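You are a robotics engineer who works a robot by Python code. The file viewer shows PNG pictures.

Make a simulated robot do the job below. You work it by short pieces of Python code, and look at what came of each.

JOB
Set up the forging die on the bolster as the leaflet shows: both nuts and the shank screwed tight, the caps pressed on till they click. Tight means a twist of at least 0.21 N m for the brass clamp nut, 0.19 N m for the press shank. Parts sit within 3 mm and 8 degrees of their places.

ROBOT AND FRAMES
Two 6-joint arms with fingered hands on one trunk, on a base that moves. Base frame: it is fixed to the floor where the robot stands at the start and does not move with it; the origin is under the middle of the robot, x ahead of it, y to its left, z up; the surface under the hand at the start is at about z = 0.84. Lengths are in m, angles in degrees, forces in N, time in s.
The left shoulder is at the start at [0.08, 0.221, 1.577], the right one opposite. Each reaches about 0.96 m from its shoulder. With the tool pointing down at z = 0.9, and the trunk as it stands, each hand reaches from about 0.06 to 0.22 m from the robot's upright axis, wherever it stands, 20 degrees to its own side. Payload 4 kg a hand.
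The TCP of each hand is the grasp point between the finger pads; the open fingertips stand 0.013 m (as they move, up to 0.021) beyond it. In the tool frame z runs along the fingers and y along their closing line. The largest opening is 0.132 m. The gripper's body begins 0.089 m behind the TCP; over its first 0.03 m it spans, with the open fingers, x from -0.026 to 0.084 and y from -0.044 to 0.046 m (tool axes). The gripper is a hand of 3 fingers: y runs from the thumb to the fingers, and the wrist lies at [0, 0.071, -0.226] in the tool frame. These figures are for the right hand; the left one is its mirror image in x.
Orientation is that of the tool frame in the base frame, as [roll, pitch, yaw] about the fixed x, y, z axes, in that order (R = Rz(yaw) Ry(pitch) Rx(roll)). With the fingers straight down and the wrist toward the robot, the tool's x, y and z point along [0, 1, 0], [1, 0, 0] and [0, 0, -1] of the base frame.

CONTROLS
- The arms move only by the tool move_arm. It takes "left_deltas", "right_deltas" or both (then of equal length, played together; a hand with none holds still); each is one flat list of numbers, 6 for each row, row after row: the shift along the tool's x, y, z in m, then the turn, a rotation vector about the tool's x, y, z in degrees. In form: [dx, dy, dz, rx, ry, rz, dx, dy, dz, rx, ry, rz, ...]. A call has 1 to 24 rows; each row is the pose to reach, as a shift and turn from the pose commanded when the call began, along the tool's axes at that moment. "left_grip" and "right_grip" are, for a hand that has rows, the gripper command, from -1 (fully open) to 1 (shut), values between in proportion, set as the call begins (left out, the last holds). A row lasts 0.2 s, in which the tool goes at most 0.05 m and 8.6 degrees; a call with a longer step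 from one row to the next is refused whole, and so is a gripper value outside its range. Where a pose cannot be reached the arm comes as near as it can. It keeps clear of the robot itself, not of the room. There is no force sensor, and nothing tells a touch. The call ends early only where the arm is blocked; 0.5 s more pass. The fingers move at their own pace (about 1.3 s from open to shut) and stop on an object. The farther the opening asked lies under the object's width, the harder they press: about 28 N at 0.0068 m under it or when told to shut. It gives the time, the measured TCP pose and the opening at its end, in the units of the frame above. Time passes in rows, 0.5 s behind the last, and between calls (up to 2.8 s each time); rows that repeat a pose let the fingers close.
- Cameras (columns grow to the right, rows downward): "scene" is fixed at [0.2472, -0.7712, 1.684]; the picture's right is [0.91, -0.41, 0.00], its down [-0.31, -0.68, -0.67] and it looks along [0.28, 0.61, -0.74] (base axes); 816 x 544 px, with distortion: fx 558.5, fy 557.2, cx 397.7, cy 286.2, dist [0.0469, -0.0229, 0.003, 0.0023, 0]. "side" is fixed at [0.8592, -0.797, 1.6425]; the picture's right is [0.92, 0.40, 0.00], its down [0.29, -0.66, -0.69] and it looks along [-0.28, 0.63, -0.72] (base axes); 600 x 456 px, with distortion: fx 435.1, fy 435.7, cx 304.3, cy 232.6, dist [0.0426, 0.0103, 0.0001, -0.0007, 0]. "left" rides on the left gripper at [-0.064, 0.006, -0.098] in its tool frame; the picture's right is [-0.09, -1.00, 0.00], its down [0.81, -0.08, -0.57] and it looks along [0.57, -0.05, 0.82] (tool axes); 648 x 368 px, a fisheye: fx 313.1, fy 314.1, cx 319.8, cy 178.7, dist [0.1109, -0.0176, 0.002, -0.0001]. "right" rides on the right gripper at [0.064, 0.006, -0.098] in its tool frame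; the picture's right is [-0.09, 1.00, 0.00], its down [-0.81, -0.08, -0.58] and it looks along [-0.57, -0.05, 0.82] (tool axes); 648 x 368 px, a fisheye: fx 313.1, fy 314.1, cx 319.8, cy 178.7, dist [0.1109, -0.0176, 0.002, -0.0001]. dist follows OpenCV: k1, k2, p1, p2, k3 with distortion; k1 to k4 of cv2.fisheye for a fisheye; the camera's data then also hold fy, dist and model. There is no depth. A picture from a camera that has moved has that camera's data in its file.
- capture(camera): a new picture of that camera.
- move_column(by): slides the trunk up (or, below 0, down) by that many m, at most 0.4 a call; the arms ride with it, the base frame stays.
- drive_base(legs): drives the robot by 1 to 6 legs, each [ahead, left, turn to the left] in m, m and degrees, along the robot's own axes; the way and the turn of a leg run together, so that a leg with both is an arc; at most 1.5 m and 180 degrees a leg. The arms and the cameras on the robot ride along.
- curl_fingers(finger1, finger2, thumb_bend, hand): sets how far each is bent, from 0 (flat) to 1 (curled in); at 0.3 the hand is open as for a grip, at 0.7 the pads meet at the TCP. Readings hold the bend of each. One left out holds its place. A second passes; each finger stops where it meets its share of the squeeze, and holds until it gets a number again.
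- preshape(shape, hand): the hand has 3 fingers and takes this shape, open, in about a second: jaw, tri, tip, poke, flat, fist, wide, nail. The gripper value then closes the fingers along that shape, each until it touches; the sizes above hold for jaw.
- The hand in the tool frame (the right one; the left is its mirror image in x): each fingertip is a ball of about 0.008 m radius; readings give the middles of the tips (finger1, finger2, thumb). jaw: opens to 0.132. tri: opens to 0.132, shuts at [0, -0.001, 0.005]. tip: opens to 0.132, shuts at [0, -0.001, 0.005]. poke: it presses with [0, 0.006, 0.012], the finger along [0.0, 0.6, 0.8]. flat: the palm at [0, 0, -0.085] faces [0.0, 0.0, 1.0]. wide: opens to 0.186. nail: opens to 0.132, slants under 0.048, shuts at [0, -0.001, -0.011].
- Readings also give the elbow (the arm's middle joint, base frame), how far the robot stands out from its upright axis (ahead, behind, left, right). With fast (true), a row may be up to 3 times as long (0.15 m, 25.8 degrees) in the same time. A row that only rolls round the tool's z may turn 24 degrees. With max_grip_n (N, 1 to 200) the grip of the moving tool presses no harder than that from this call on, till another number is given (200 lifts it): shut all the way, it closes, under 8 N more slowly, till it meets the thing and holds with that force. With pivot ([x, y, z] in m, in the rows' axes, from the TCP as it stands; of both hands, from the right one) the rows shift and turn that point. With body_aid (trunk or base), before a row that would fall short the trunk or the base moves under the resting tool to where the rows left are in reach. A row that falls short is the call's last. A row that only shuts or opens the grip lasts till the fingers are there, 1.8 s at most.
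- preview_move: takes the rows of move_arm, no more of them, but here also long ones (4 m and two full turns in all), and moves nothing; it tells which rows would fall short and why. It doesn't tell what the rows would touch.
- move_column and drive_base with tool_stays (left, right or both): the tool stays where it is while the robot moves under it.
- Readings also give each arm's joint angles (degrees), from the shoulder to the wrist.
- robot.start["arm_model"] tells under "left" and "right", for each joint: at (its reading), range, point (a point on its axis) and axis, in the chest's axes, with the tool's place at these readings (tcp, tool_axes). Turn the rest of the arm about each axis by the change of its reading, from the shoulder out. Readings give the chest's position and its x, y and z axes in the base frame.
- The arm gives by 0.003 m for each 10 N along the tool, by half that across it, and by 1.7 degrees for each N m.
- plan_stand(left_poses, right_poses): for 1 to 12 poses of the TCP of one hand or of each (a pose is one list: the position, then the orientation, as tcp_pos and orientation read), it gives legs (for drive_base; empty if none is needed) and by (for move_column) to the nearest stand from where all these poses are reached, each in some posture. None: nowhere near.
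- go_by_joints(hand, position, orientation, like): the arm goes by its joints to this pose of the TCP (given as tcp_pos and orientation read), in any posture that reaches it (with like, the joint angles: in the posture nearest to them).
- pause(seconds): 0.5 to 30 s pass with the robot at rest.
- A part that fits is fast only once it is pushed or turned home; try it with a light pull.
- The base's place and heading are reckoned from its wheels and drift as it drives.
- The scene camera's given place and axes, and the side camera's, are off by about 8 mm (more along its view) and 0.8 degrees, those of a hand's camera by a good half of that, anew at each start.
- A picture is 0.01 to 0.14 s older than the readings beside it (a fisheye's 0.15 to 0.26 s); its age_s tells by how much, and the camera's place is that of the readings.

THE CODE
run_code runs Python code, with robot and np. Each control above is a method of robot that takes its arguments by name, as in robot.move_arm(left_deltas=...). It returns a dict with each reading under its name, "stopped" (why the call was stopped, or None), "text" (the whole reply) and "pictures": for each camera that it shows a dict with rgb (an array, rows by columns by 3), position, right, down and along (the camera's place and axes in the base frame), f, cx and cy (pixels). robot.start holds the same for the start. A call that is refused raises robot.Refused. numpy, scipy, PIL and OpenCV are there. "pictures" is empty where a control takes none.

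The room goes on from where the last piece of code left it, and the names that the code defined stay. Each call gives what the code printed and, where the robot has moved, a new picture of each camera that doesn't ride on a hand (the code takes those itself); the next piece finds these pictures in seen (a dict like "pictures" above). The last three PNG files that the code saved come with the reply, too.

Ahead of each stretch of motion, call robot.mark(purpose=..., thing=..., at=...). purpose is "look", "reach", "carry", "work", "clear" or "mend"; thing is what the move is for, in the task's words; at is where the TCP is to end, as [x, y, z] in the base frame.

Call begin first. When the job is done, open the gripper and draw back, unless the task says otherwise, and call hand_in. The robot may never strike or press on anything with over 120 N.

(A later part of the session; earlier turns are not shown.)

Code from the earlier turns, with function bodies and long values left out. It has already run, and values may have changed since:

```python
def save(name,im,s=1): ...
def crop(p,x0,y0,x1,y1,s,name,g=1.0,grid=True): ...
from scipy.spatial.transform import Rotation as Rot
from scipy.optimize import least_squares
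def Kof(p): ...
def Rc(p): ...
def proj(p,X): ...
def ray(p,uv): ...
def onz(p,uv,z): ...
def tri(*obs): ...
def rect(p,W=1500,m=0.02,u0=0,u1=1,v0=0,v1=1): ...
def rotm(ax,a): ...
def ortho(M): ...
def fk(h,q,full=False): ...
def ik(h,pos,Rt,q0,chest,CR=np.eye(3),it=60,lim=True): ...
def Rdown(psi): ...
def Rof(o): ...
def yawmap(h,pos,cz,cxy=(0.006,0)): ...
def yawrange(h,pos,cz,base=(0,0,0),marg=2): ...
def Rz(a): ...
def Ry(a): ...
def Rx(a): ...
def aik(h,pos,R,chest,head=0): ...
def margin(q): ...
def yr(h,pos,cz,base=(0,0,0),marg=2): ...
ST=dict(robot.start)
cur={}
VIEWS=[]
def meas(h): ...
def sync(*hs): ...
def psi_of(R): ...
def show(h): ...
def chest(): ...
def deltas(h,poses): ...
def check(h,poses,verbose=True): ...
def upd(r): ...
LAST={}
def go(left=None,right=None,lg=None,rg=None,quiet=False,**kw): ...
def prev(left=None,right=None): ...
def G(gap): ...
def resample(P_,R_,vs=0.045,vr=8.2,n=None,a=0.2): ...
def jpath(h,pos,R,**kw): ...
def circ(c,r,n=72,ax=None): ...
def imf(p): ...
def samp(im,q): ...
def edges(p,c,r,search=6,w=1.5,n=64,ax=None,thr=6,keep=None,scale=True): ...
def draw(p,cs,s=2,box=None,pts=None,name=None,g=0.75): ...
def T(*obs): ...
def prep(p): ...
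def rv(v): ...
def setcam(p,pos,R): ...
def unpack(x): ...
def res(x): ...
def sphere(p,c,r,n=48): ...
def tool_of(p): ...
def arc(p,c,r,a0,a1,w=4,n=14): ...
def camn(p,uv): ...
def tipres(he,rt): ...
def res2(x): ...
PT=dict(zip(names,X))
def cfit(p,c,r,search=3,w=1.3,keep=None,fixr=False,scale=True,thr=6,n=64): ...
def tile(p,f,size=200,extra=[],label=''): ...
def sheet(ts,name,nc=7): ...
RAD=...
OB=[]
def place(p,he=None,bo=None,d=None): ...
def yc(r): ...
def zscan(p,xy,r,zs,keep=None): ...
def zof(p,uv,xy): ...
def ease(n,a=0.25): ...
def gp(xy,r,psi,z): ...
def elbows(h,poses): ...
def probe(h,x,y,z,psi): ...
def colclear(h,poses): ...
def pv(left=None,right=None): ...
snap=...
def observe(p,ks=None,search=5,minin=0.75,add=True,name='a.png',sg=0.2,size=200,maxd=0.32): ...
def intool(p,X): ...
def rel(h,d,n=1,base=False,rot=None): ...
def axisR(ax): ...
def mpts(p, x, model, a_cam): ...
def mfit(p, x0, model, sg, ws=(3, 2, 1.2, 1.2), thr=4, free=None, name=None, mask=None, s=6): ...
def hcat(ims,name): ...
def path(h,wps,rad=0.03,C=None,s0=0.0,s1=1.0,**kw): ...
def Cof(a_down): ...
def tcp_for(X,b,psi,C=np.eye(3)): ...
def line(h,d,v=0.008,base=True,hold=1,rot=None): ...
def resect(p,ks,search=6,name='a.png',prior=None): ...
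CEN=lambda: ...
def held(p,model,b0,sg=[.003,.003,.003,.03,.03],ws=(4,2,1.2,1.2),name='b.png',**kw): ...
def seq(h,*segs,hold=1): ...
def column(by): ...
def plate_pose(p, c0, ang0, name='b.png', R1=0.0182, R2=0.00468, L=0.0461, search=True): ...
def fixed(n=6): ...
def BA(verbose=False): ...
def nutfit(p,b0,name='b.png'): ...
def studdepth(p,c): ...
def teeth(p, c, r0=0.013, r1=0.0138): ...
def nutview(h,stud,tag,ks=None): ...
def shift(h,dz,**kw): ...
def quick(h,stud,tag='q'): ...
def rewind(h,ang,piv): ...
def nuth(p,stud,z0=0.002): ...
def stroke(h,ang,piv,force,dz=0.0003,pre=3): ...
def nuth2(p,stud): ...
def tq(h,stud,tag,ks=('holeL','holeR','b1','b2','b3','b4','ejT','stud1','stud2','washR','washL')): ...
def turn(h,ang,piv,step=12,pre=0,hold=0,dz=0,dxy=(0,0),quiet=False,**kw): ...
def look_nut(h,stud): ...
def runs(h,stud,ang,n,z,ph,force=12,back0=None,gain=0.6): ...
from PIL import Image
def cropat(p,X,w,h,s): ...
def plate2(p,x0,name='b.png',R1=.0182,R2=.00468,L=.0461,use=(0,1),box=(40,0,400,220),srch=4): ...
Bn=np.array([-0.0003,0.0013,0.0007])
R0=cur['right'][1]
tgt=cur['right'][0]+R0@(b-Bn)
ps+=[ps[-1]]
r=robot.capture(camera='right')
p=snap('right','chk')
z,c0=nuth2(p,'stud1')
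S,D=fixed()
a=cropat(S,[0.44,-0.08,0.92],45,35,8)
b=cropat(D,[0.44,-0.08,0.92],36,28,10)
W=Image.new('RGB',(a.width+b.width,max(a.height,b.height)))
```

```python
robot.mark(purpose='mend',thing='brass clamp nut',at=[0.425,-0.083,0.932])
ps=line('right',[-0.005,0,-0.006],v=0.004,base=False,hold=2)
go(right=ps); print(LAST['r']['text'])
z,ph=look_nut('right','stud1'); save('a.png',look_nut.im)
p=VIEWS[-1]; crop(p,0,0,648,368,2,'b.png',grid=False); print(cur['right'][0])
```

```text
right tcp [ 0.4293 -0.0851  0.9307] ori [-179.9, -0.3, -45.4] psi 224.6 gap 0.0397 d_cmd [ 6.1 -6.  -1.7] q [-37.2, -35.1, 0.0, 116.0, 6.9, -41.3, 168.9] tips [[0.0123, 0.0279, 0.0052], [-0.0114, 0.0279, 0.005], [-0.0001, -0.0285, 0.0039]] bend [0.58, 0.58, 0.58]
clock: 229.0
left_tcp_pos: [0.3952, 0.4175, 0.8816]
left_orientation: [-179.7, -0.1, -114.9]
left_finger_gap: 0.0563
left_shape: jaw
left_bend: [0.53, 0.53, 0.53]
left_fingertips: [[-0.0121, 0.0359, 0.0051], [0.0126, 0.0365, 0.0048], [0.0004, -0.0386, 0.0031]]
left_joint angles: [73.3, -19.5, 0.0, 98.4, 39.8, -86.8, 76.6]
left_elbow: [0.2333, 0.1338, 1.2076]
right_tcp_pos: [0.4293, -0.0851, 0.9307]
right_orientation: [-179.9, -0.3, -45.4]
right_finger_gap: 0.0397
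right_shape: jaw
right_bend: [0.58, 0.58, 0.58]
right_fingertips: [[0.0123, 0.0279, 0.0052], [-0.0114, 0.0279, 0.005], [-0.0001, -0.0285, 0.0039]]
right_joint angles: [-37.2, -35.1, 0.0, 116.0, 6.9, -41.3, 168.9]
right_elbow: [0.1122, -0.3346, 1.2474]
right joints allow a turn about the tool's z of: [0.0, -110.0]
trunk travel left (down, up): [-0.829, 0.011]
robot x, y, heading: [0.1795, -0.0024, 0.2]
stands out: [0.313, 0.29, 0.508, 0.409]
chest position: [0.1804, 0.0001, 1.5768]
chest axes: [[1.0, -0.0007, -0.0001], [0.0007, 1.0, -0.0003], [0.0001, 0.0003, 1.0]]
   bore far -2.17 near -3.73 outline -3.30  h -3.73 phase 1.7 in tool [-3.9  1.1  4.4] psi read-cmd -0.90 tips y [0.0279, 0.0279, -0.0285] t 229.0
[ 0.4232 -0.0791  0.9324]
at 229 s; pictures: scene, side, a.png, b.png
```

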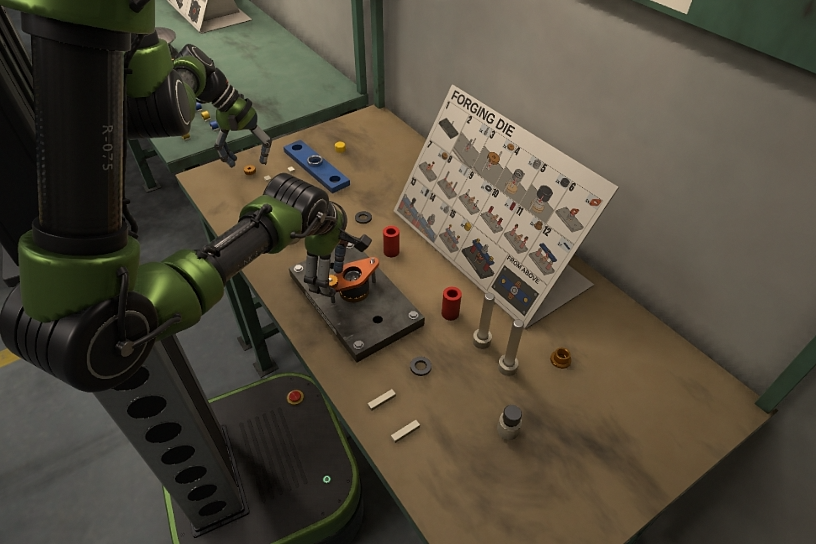

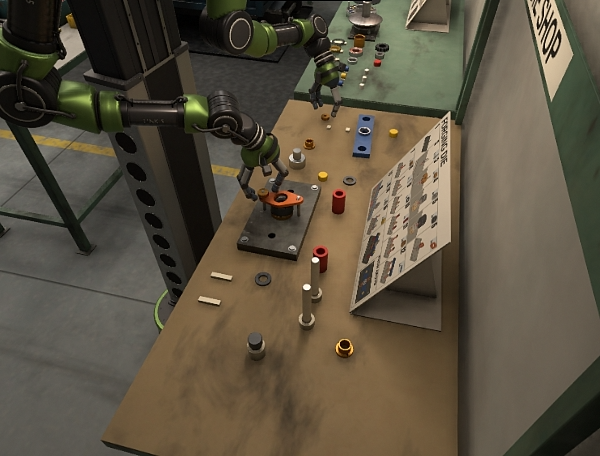

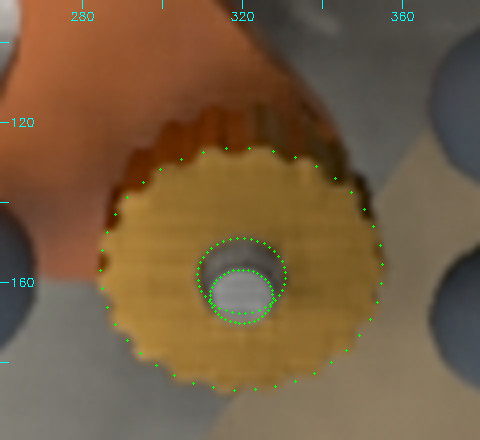

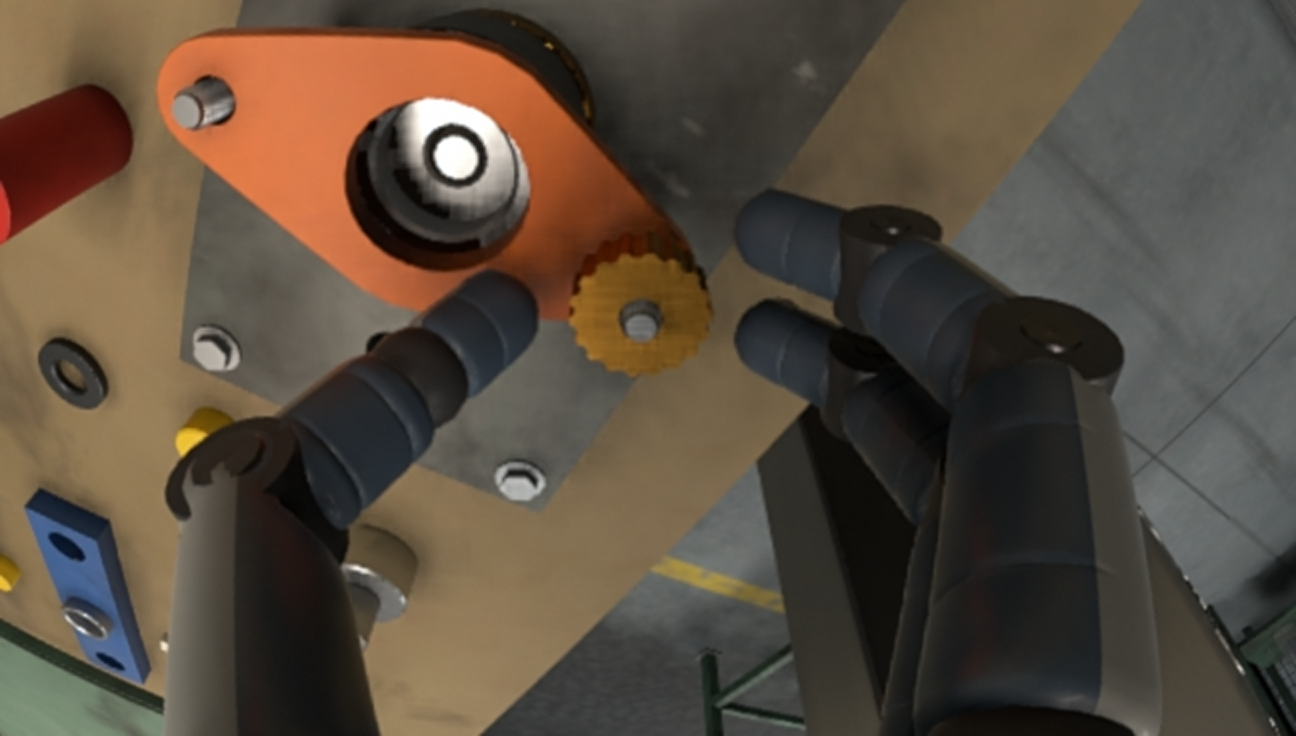

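```python
pA,RA=np.array([0.4199,-0.0800,0.9260]),rv(np.radians([0.1,0.25,0]))@Rdown(225.0)
pO,RO=VIEWS[71]['cmd']; pN,RN=cur['right']
cur['right']=(pO+RO@RA.T@(pN-pA),RO@RA.T@RN)
print(cur['right'][0],psi_of(cur['right'][1]),Rot.from_matrix(cur['right'][1]@Rdown(psi_of(cur['right'][1])).T).as_rotvec(degrees=True))
p=VIEWS[-1]; p['cmd']=cur['right']; resect(p,['stud2','b3','b4','ejT'])
z,c0=nuth2(p,'stud1'); print(intool(p,c0+[0,0,z]))
```

```text
[ 0.4293 -0.0841  0.9305] 224.50022523200653 [-0.1043 -0.2482 -0.0002]
  stud2 off [-0.03  2.03] dia 5.98 inl 1.00
  b3 off [-0.06  2.15] dia 18.94 inl 0.77
  b4 off [0.04 2.29] dia 18.72 inl 0.80
  ejT off [0.22 2.23] dia 9.94 inl 1.00
rms 0.47016016448216286 HE [ 7.53  2.56 10.89 -0.05 -0.48  0.45] [-4.12  2.03 -1.3   0.07 -0.34  0.11] sd [0.31 0.2  0.43 0.05 0.06 0.05 0.26 0.19 0.45 0.05 0.05 0.05]
view 75 d [-0.19 -2.12  0.21 -0.08 -0.03 -0.05] true-cmd [-0.54 -2.33  0.62]
   bore far -2.17 near -3.77 outline -3.29[-0.0041  0.0011  0.0047]
at 229 s; pictures: a.png
```

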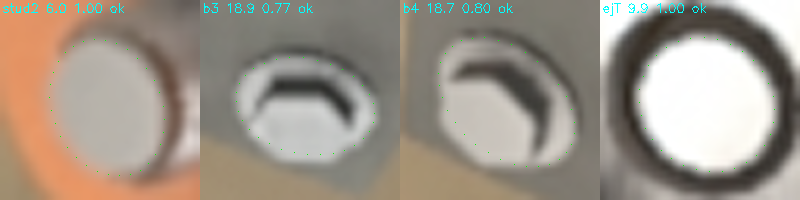

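```python
B1=np.array([-0.0003,0.0013,0.0018])
p0,R0=cur['right']; tgt=p0+R0@np.array([-0.0033,-0.0002,0.0029])
robot.mark(purpose='mend',thing='brass clamp nut',at=[float(v) for v in tgt])
ps=path('right',[(*tgt,225)],vs=0.004); ps+=[ps[-1]]
go(right=ps,quiet=True)
z,ph=look_nut('right','stud1'); im0=look_nut.im
if np.abs(look_nut.b-B1)[:2].max()<0.0015:
    piv=[B1[0],B1[1],0]
    turn('right',-20,piv,step=5,pre=4,hold=1,right_grip=1.0,max_grip_n=26)
    z,ph=look_nut('right','stud1'); hcat([im0,look_nut.im],'a.png'); print(ST['chest axes'])
    crop(VIEWS[-1],0,0,648,368,2,'b.png',grid=False)
```

```text
bore far -2.43 near -4.04 outline -3.53  h -4.04 phase 1.8 in tool [1.1 2.5 2.5] psi read-cmd 0.04 tips y [0.0279, 0.0279, -0.0286] t 230.0
right tcp [ 0.4267 -0.0818  0.928 ] ori [179.9, -0.1, -24.9] psi 245.1 gap 0.0195 d_cmd [-0.2 -0.5  0.5] q [-29.7, -33.6, 0.0, 114.8, 28.7, -50.7, 132.1] tips [[0.0117, 0.0173, 0.0058], [-0.0117, 0.016, 0.0051], [0.0005, -0.0171, 0.0028]] bend [0.64, 0.65, 0.64]
   bore far -2.26 near -3.74 outline -3.34  h -3.74 phase 2.7 in tool [1.2 2.  1.8] psi read-cmd 0.18 tips y [0.0173, 0.016, -0.0171] t 233.5
[[1.0, -0.0006, 0.0], [0.0006, 1.0, 0.0004], [0.0, -0.0004, 1.0]]
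at 234 s; pictures: scene, side, a.png, b.png
```

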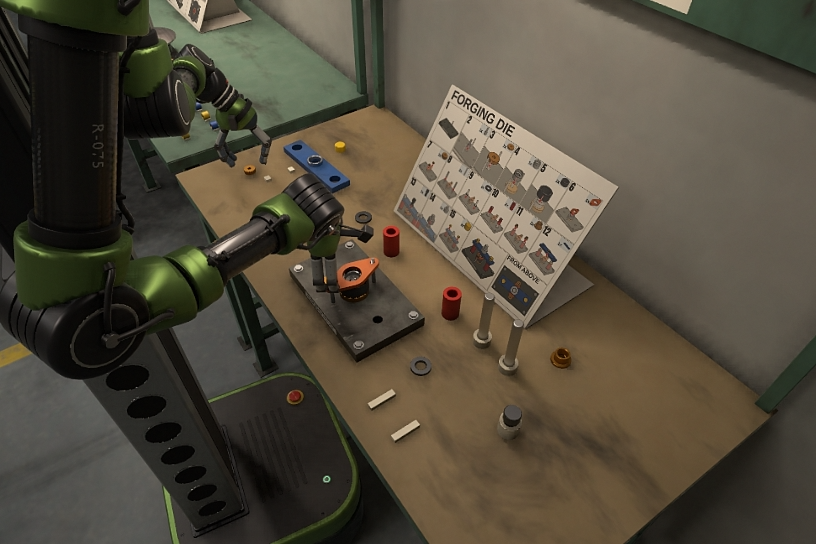

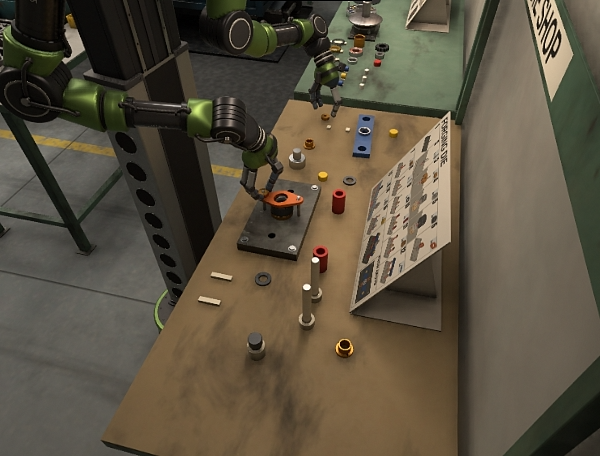

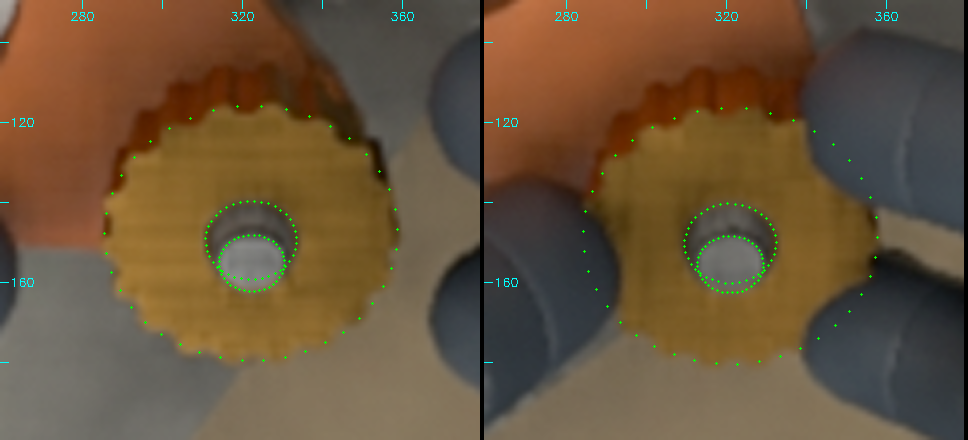

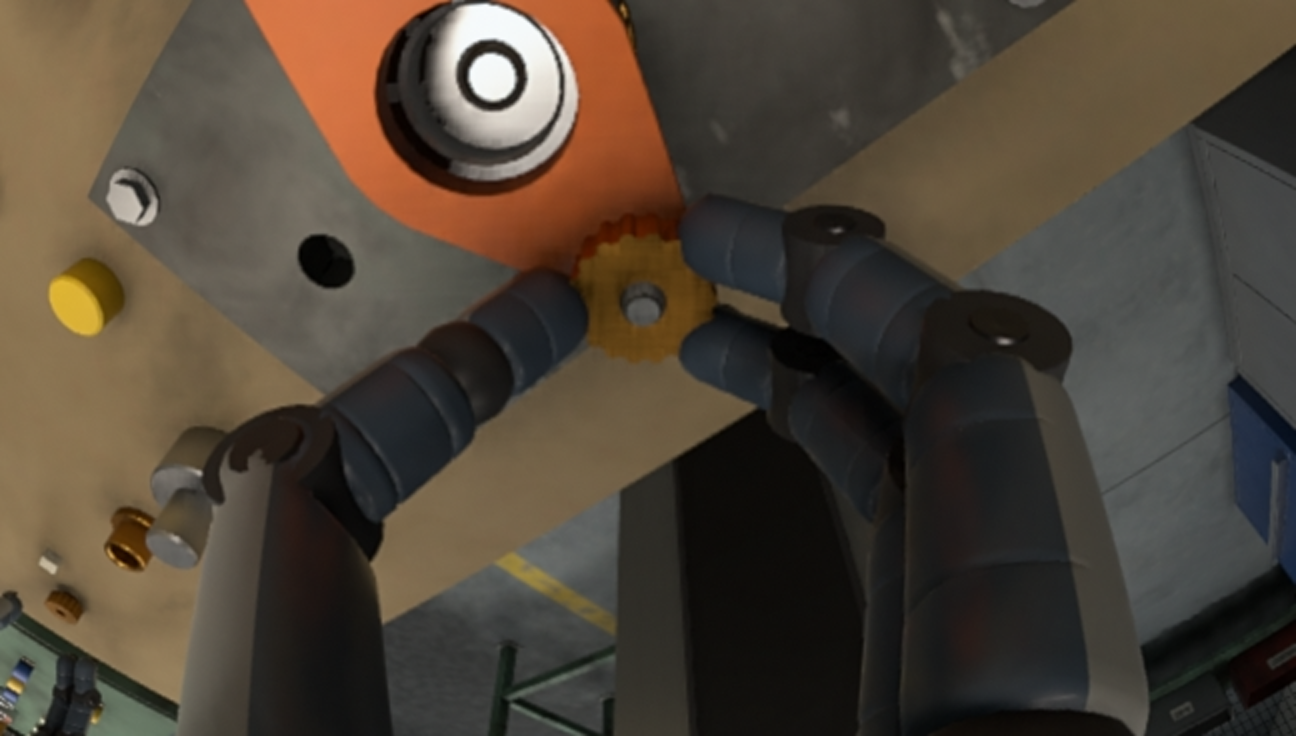

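```python
piv=[0.0003,0.0015,0]
turn('right',-85,piv,step=14.5,pre=0,hold=1,dz=-0.0003,max_grip_n=16,right_grip=1.0)
z,ph=look_nut('right','stud1'); save('a.png',look_nut.im); print(ST['chest axes'])
def fixcrop(X=(0.472,-0.077,0.91),name='c.png',w=60,h=42,s=6):
    S,D=fixed(); a=cropat(S,X,w,h,s); b=cropat(D,X,int(w*.8),int(h*.8),int(round(s*1.25)))
    W=Image.new('RGB',(a.width+b.width,max(a.height,b.height))); W.paste(a,(0,0)); W.paste(b,(a.width,0)); W.save(name); return S,D
S,D=fixcrop(); crop(VIEWS[-1],0,0,648,368,2,'b.png',grid=False);
```

```text
right tcp [ 0.4235 -0.085   0.9284] ori [180.0, -0.1, 59.8] psi 329.8 gap 0.0193 d_cmd [-1.6 -2.7  0.6] q [-24.7, -20.1, 0.0, 106.9, 33.7, -108.9, 59.7] tips [[0.0122, 0.0164, 0.0051], [-0.0117, 0.016, 0.0051], [-0.0003, -0.018, 0.0037]] bend [0.65, 0.65, 0.64]
   bore far -1.42 near -2.93 outline -2.41  h -2.93 phase 6.7 in tool [1.2 1.1 1.7] psi read-cmd -0.19 tips y [0.0164, 0.016, -0.018] t 235.3
[[1.0, -0.0007, -0.0003], [0.0007, 1.0, 0.0005], [0.0003, -0.0005, 1.0]]
at 235 s; pictures: scene, side, a.png, c.png, b.png
```

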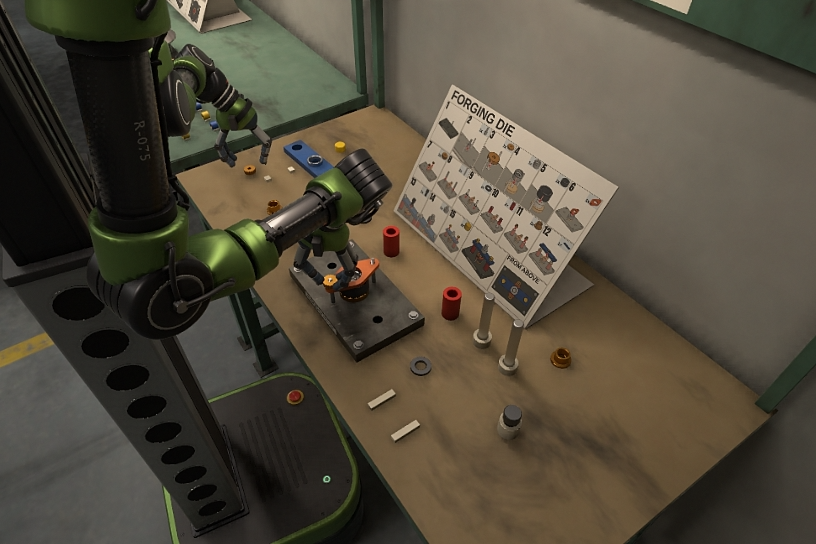

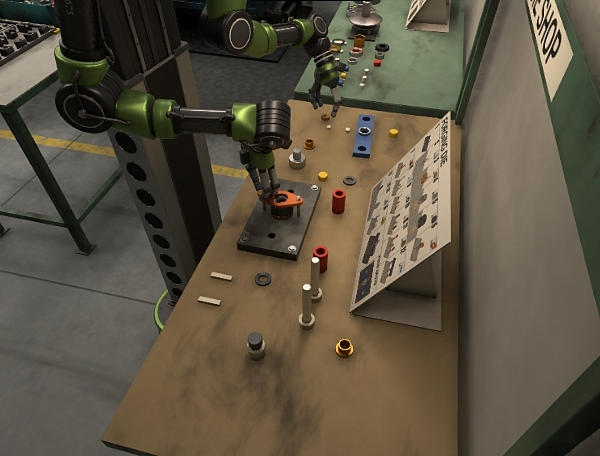

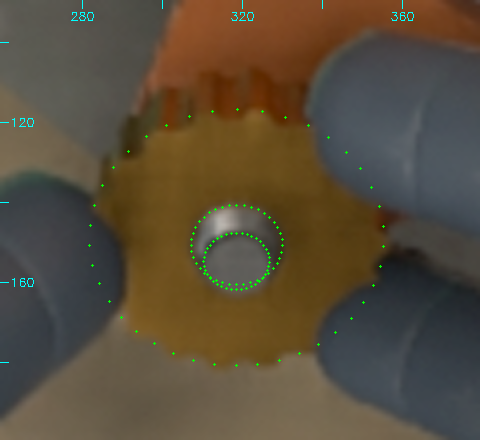

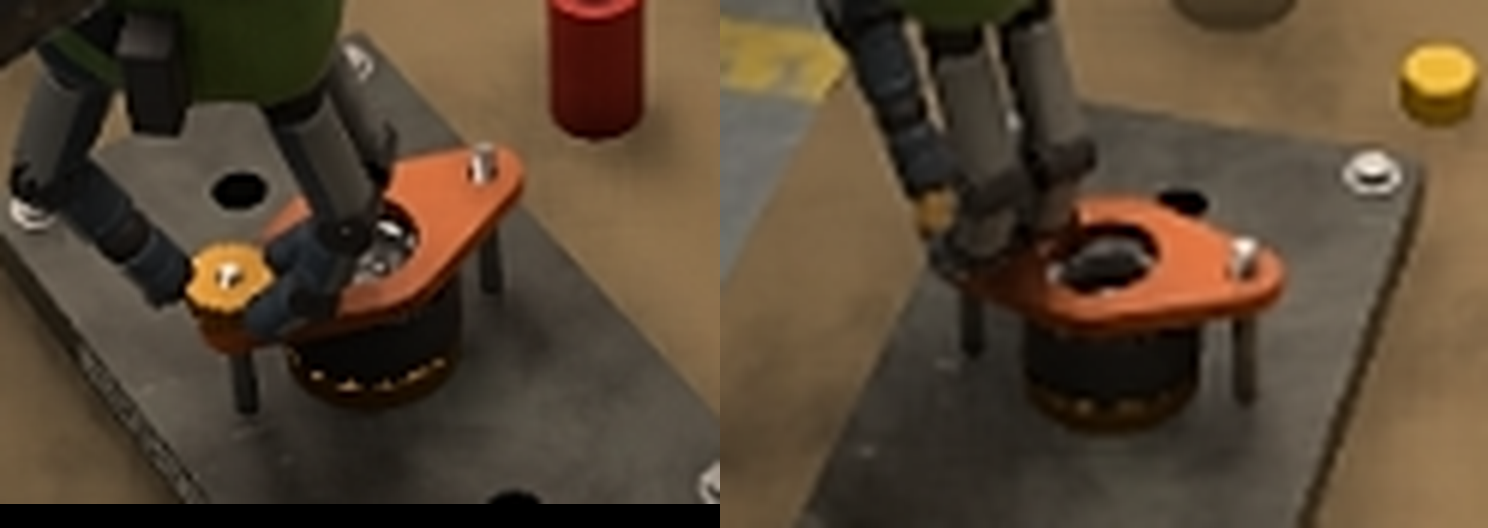

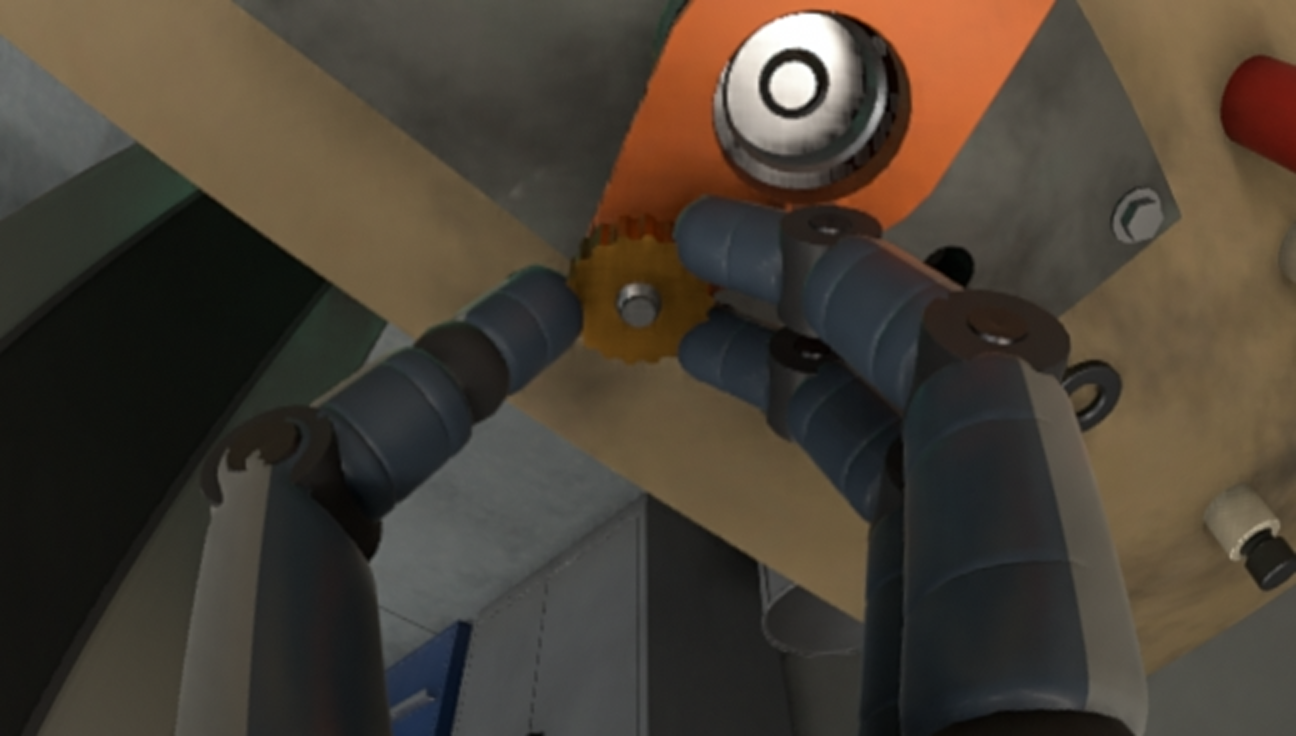

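```python
turn('right',105,piv,step=20,pre=1,hold=1,right_grip=G(0.038),quiet=True)
z,ph=look_nut('right','stud1'); p=VIEWS[-1]
resect(p,['stud2','b3','b4','ejT'],name=None)
x=plate2(p,[*CEN()[:2],0.9152,-0.07,-0.0,np.radians(9)],srch=6)
x=plate2(p,x)
```

```text
bore far -2.38 near -3.66 outline -3.00  h -3.66 phase 6.7 in tool [0.7 2.6 3. ] psi read-cmd 0.02 tips y [0.0268, 0.0273, -0.0289] t 238.3
  stud2 off [-0.45 -0.13] dia 5.94 inl 1.00
  b3 off [-0.87  0.16] dia 18.92 inl 0.78
  b4 off [-0.62  0.54] dia 18.87 inl 0.81
  ejT off [-0.43  0.03] dia 9.95 inl 1.00
rms 0.4716665539481466 HE [ 7.55  2.56 10.89 -0.06 -0.49  0.45] [-4.15  2.03 -1.29  0.07 -0.34  0.11] sd [0.31 0.2  0.43 0.05 0.06 0.05 0.26 0.19 0.45 0.05 0.05 0.05]
view 79 d [ 0.43  0.22 -0.13 -0.12 -0.04 -0.07] true-cmd [-0.8  -0.39  1.42]
plate c [ 0.4708 -0.0769  0.9158] tilt [-6.51 -0.77] head 8.47 inl 80/87 far [ 0.5161 -0.0701  0.9211] near [ 0.4255 -0.0837  0.9106]
plate c [ 0.4708 -0.0769  0.9158] tilt [-6.53 -0.82] head 8.46 inl 80/87 far [ 0.5161 -0.0701  0.9211] near [ 0.4255 -0.0836  0.9106]
at 238 s; pictures: scene, side, b.png
```

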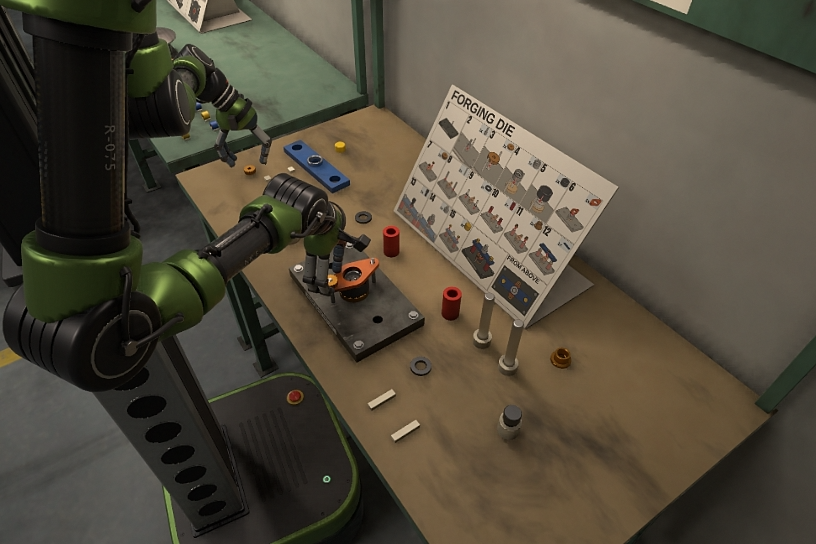

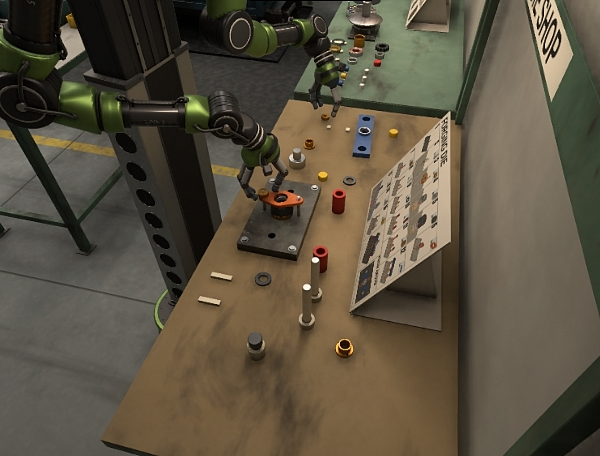

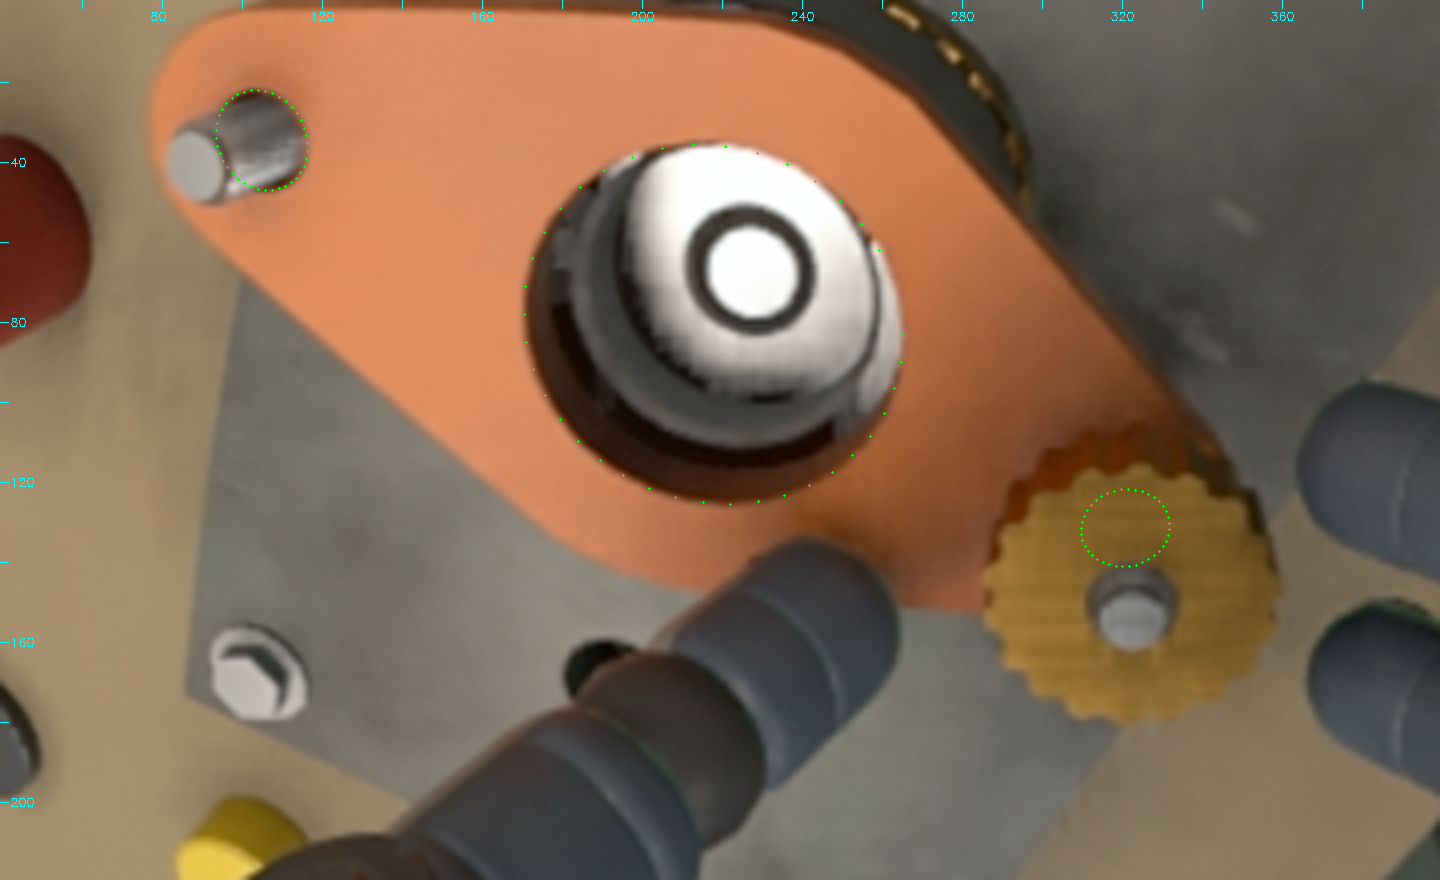

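```python
def backoff(ang=105):
    e=np.clip((look_nut.b-B1)*[.4,.4,.3],-0.001,0.001)
    turn('right',-ang,piv,step=15.5,pre=2,hold=1,dz=-0.0003+e[2],dxy=e[:2],max_grip_n=12,right_grip=1.0,quiet=True)
    turn('right',ang,piv,step=20,pre=1,hold=1,right_grip=G(0.038),quiet=True)
    z,ph=look_nut('right','stud1'); p=VIEWS[-1]
    resect(p,['stud2','b3','b4','ejT'],name=None); return p
p=backoff()
x=plate2(p,[*CEN()[:2],0.9146,-0.055,-0.0,np.radians(9)],srch=7)
x=plate2(p,x)
```

```text
bore far -2.38 near -2.98 outline -2.57  h -2.98 phase 12.0 in tool [3.7 2.6 2.8] psi read-cmd 0.27 tips y [0.0273, 0.0275, -0.0276] t 244.9
  b3 off [ 3.19 -2.59] dia 18.94 inl 0.80
  b4 off [ 3.58 -2.84] dia 18.85 inl 0.80
rms 0.4745971740942012 HE [ 7.55  2.55 10.91 -0.06 -0.48  0.44] [-4.18  2.04 -1.25  0.07 -0.34  0.11] sd [0.31 0.2  0.43 0.05 0.06 0.05 0.26 0.19 0.45 0.05 0.05 0.05]
view 80 d [-3.26  3.   -0.4   0.01 -0.02  0.06] true-cmd [-2.89  2.24  1.71]
plate c [ 0.4712 -0.0769  0.9146] tilt [-5.53  1.44] head 7.83 inl 69/83 far [ 0.5166 -0.0705  0.9188] near [ 0.4257 -0.0833  0.9104]
plate c [ 0.4712 -0.0768  0.9146] tilt [-5.55  1.94] head 7.66 inl 69/86 far [ 0.5167 -0.0705  0.9188] near [ 0.4257 -0.0832  0.9104]
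at 245 s; pictures: scene, side, b.png
```

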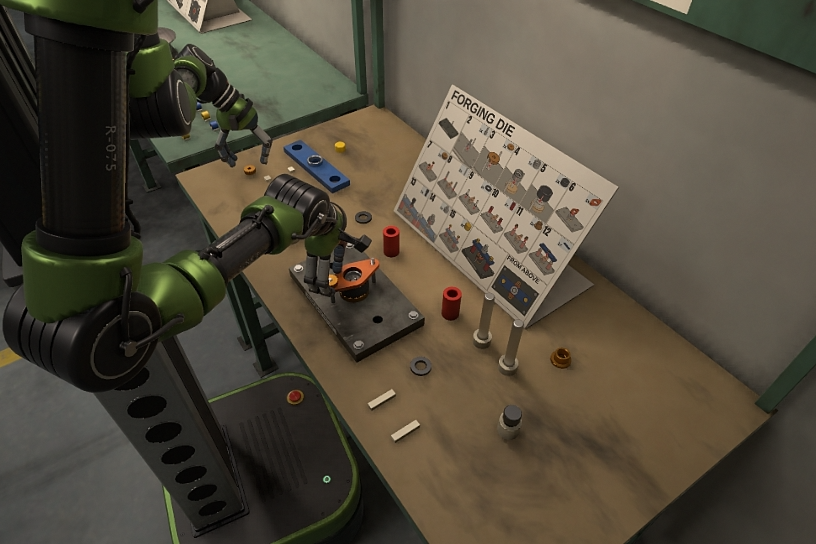

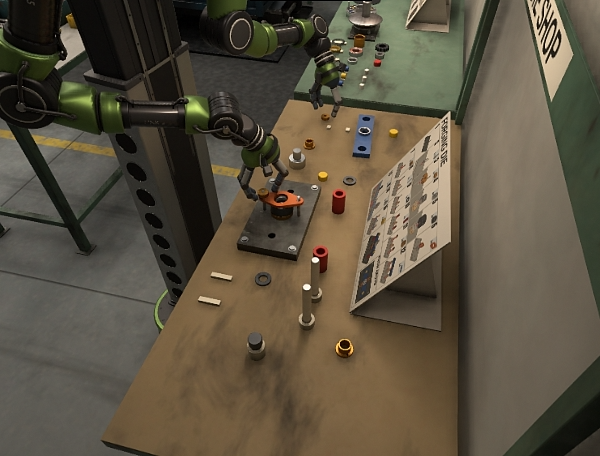

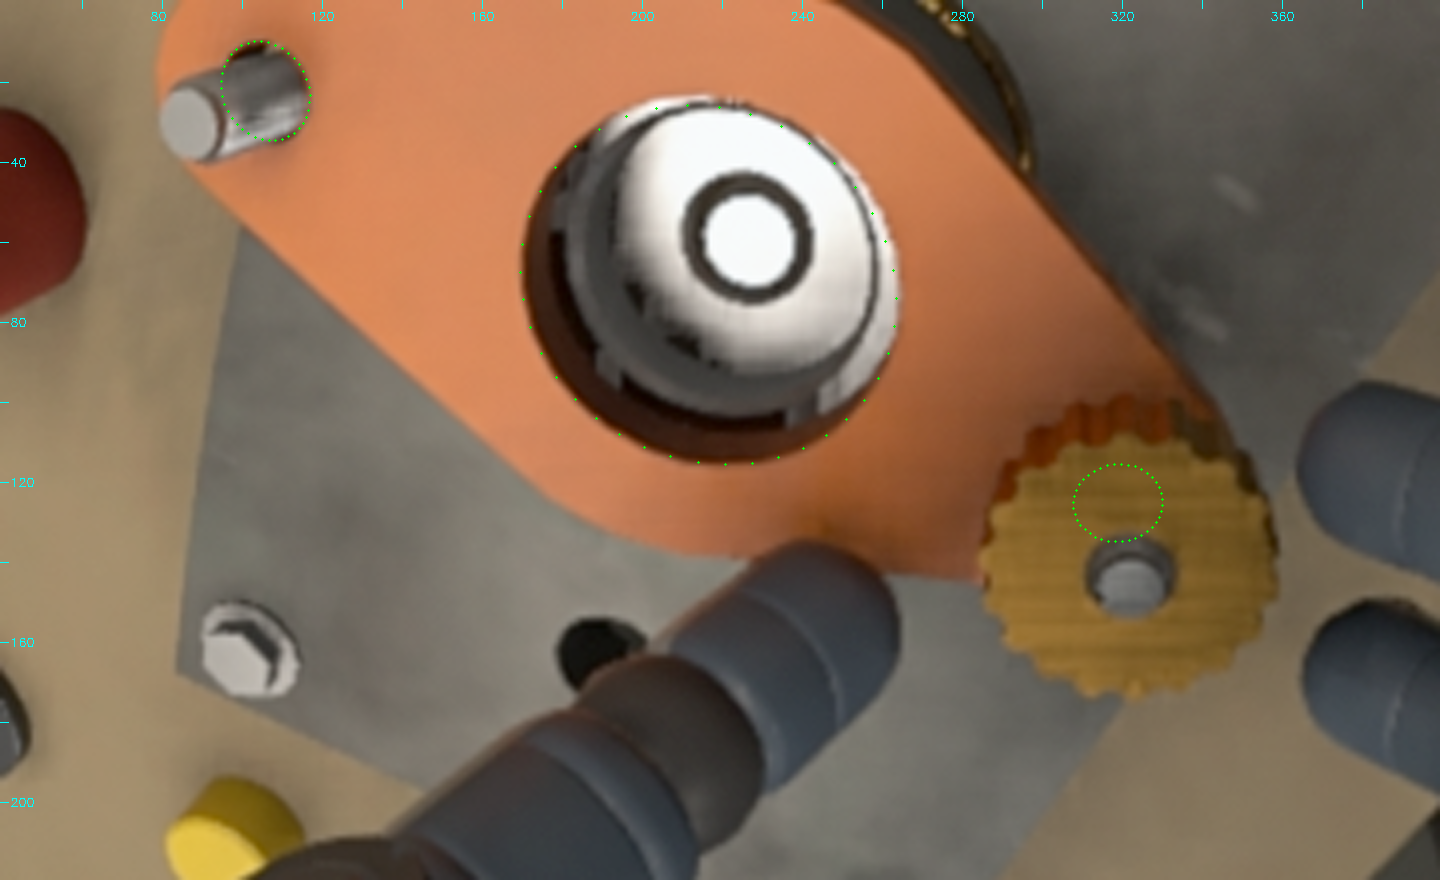

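```python
p=VIEWS[-1]
resect(p,['stud2','b3','b4','ejT','stud1'],name='a.png',search=5)
x=plate2(p,[*CEN()[:2],0.9146,-0.07,-0.0,np.radians(9)],srch=4)
z,c0=nuth2(p,'stud1')
S,D=fixcrop(w=45,h=36,s=8)
```

```text
stud2 off [-0.22 -0.35] dia 6.00 inl 1.00
  b3 off [-0.03  0.05] dia 18.89 inl 0.80
  b4 off [ 0.02 -0.05] dia 18.80 inl 0.80
  ejT off [-0.09 -0.13] dia 9.89 inl 1.00
  stud1 off [-0.8  -0.32] dia 5.99 inl 0.86
rms 0.48231508107722565 HE [ 7.56  2.6  10.92 -0.04 -0.48  0.44] [-4.12  2.01 -1.23  0.06 -0.36  0.11] sd [0.3  0.2  0.43 0.05 0.06 0.05 0.26 0.19 0.45 0.05 0.04 0.05]
view 80 d [-2.92  3.36 -0.72 -0.01  0.02  0.15] true-cmd [-2.55  2.59  1.38]
plate c [ 0.4715 -0.0767  0.9144] tilt [-5.22  0.84] head 8.26 inl 69/83 far [ 0.517  -0.07    0.9184] near [ 0.4261 -0.0834  0.9103]
   bore far -2.42 near -2.90 outline -2.68
at 245 s; pictures: a.png, b.png, c.png
```

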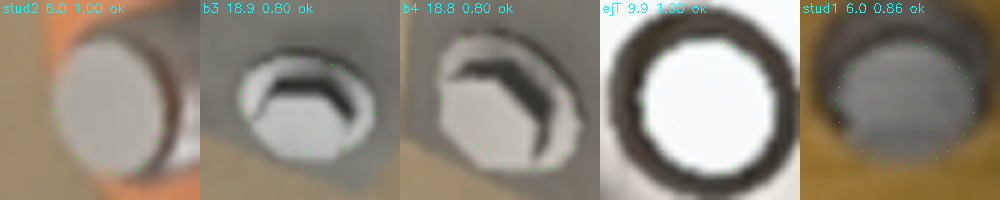

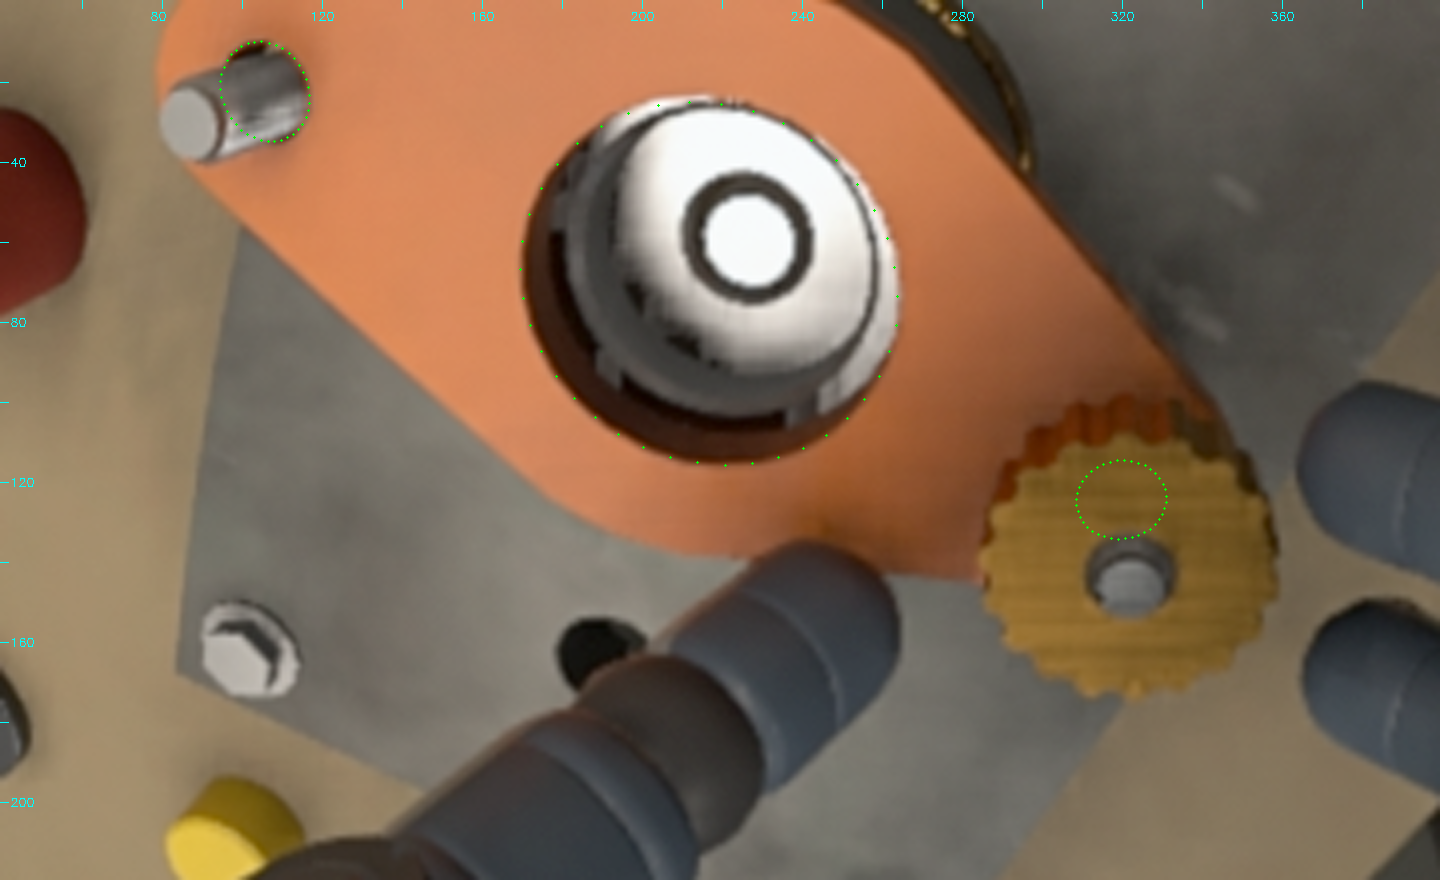

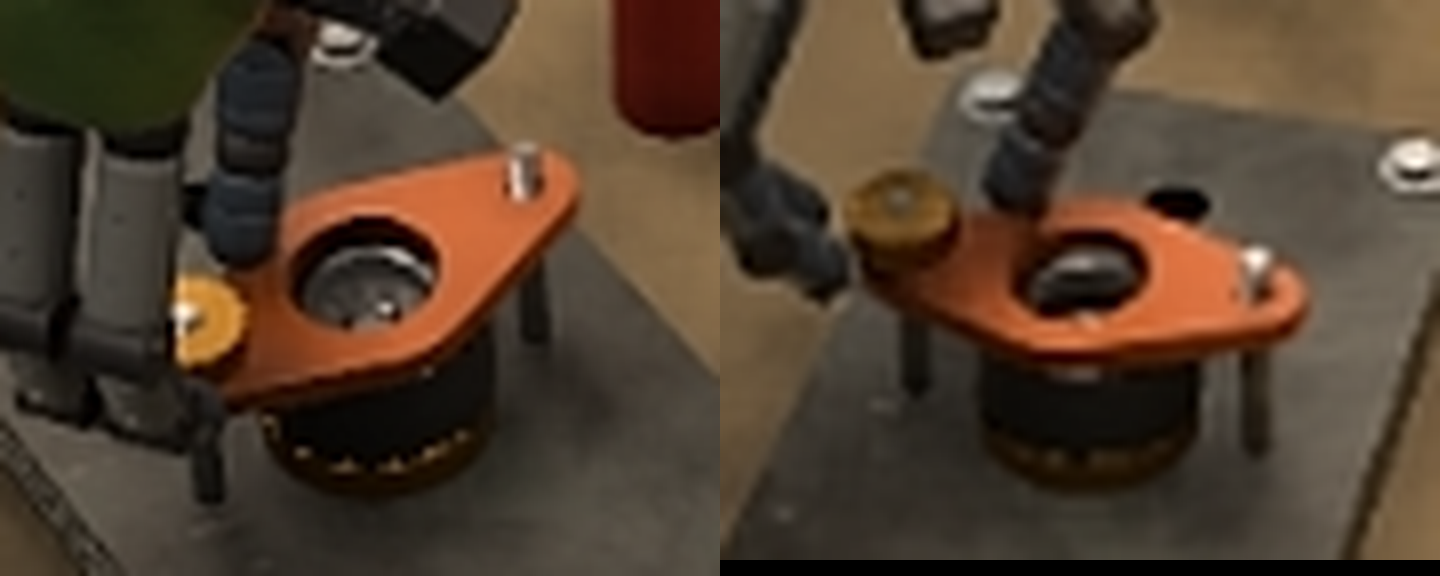

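```python
OB[:]=[o for o in OB if not(o[0]==80 and o[1] in('stud1',))]
import io,contextlib
def quick_resect(p,ks,search=9):
    # pose of one view only, the map held fixed
    obs=[]
    p['d']=p.get('d',np.zeros(6)); place(p)
    for it in range(2):
        obs=[]
        for k in ks:
            q=proj(p,circ(PT[k],RAD[k],16))
            if q[:,0].min()<0 or q[:,0].max()>647 or q[:,1].min()<0 or q[:,1].max()>367: continue
            f=cfit(p,PT[k],RAD[k],search=search if it==0 else 3,scale=False)
            if f is None or f['inl']<0.72 or abs(f['r']/RAD[k]-1)>0.08: continue
            obs.append((k,f['uv']))
        if not obs: print('no marks'); return []
        X=np.array([PT[k] for k,_ in obs]); U=np.array([u for _,u in obs]); sg=np.array(p.get('sg',[.002]*3+[.002,.002,.004]))
        def f_(d):
            place(p,d=d); return np.r_[((proj(p,X)-U)/0.25).ravel(),d/sg]
        s=least_squares(f_,p['d'],x_scale=sg,loss='soft_l1',f_scale=2); p['d']=s.x; place(p)
    print('view',p['id'],[k for k,_ in obs],'res px %.2f'%np.abs(proj(p,X)-U).max(),'d',np.round(p['d']*np.array([1000]*3+[57.3]*3),2),'true-cmd',np.round((p['t']-p['cmd'][0])*1000,2)); return obs
def farend(p,z0=0.9135,name=None):
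    # height of the far hole's rim, the hole being within 1 mm of the stud's axis
    best=None
    for z in np.arange(z0-0.002,z0+0.011,0.002):
        x=np.array([*PT['stud2'][:2],z])
        f=cfit(p,x,0.00468,search=3,scale=False,fixr=True)
        if f is None: continue
        # point on the ray nearest to the stud axis
        v=ray(p,f['uv'][None])[0]; o=p['position']; t=((PT['stud2'][:2]-o[:2])@v[:2])/(v[:2]@v[:2]); X=o+t*v
        if best is None or f['inl']>best[0]: best=(f['inl'],X)
    return best
for i in (66,67,68,69,70,72,79,80):
    v=VIEWS[i]; quick_resect(v,['stud2','b3','b4','ejT','holeL'])
    with contextlib.redirect_stdout(io.StringIO()): z,c0=nuth2(v,'stud1')
    print('    far',farend(v),'h %.2f'%(z*1000))
```

```text
view 66 ['stud2', 'b3', 'b4', 'ejT'] res px 0.36 d [ 0.    0.97 -0.15  0.02  0.12  0.15] true-cmd [ 1.   -0.54 -0.3 ]
    far (np.float64(0.640625), array([ 0.517 , -0.0693,  0.914 ])) h -1.71
view 67 ['stud2', 'b3', 'b4', 'ejT'] res px 0.44 d [ 0.56  0.49 -1.31 -0.07  0.3   0.74] true-cmd [ 0.1  -0.84 -0.21]
    far (np.float64(0.671875), array([ 0.5169, -0.0692,  0.914 ])) h -2.12
view 68 ['stud2', 'b3', 'b4', 'ejT'] res px 0.49 d [ 1.19  0.76 -1.35 -0.11  0.05  0.54] true-cmd [ 1.05 -0.34 -0.36]
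    far (np.float64(0.6875), array([ 0.5172, -0.0694,  0.9151])) h -2.66
view 69 ['stud2', 'b3', 'b4', 'ejT'] res px 0.48 d [ 0.69  0.7  -1.45  0.01  0.19  0.42] true-cmd [ 0.9  -0.64  0.03]
    far (np.float64(0.78125), array([ 0.5165, -0.0689,  0.9177])) h -2.98
view 70 ['stud2', 'b3', 'b4', 'ejT', 'holeL'] res px 0.44 d [-0.3   0.27 -1.44  0.05  0.12  0.14] true-cmd [2.92 6.3  2.88]
    far (np.float64(0.6875), array([ 0.5167, -0.069 ,  0.9205])) h -3.59
view 72 ['stud2', 'b3', 'b4', 'ejT'] res px 0.10 d [-0.23 -0.41 -0.08 -0.07 -0.06 -0.16] true-cmd [-6.23  4.16  2.05]
    far (np.float64(0.578125), array([ 0.5169, -0.0692,  0.9197])) h -3.77
view 79 ['stud2', 'b3', 'b4', 'ejT'] res px 0.13 d [ 0.62  0.32 -0.46 -0.07 -0.02 -0.07] true-cmd [-0.62 -0.29  1.1 ]
    far (np.float64(0.71875), array([ 0.5169, -0.0692,  0.9191])) h -3.62
view 80 ['stud2', 'b3', 'b4', 'ejT'] res px 0.08 d [-3.07  3.28 -0.49 -0.05 -0.02  0.1 ] true-cmd [-2.69  2.51  1.61]
    far (np.float64(0.609375), array([ 0.5175, -0.0697,  0.9174])) h -2.93
at 245 s; pictures: none, as the robot has not moved
```

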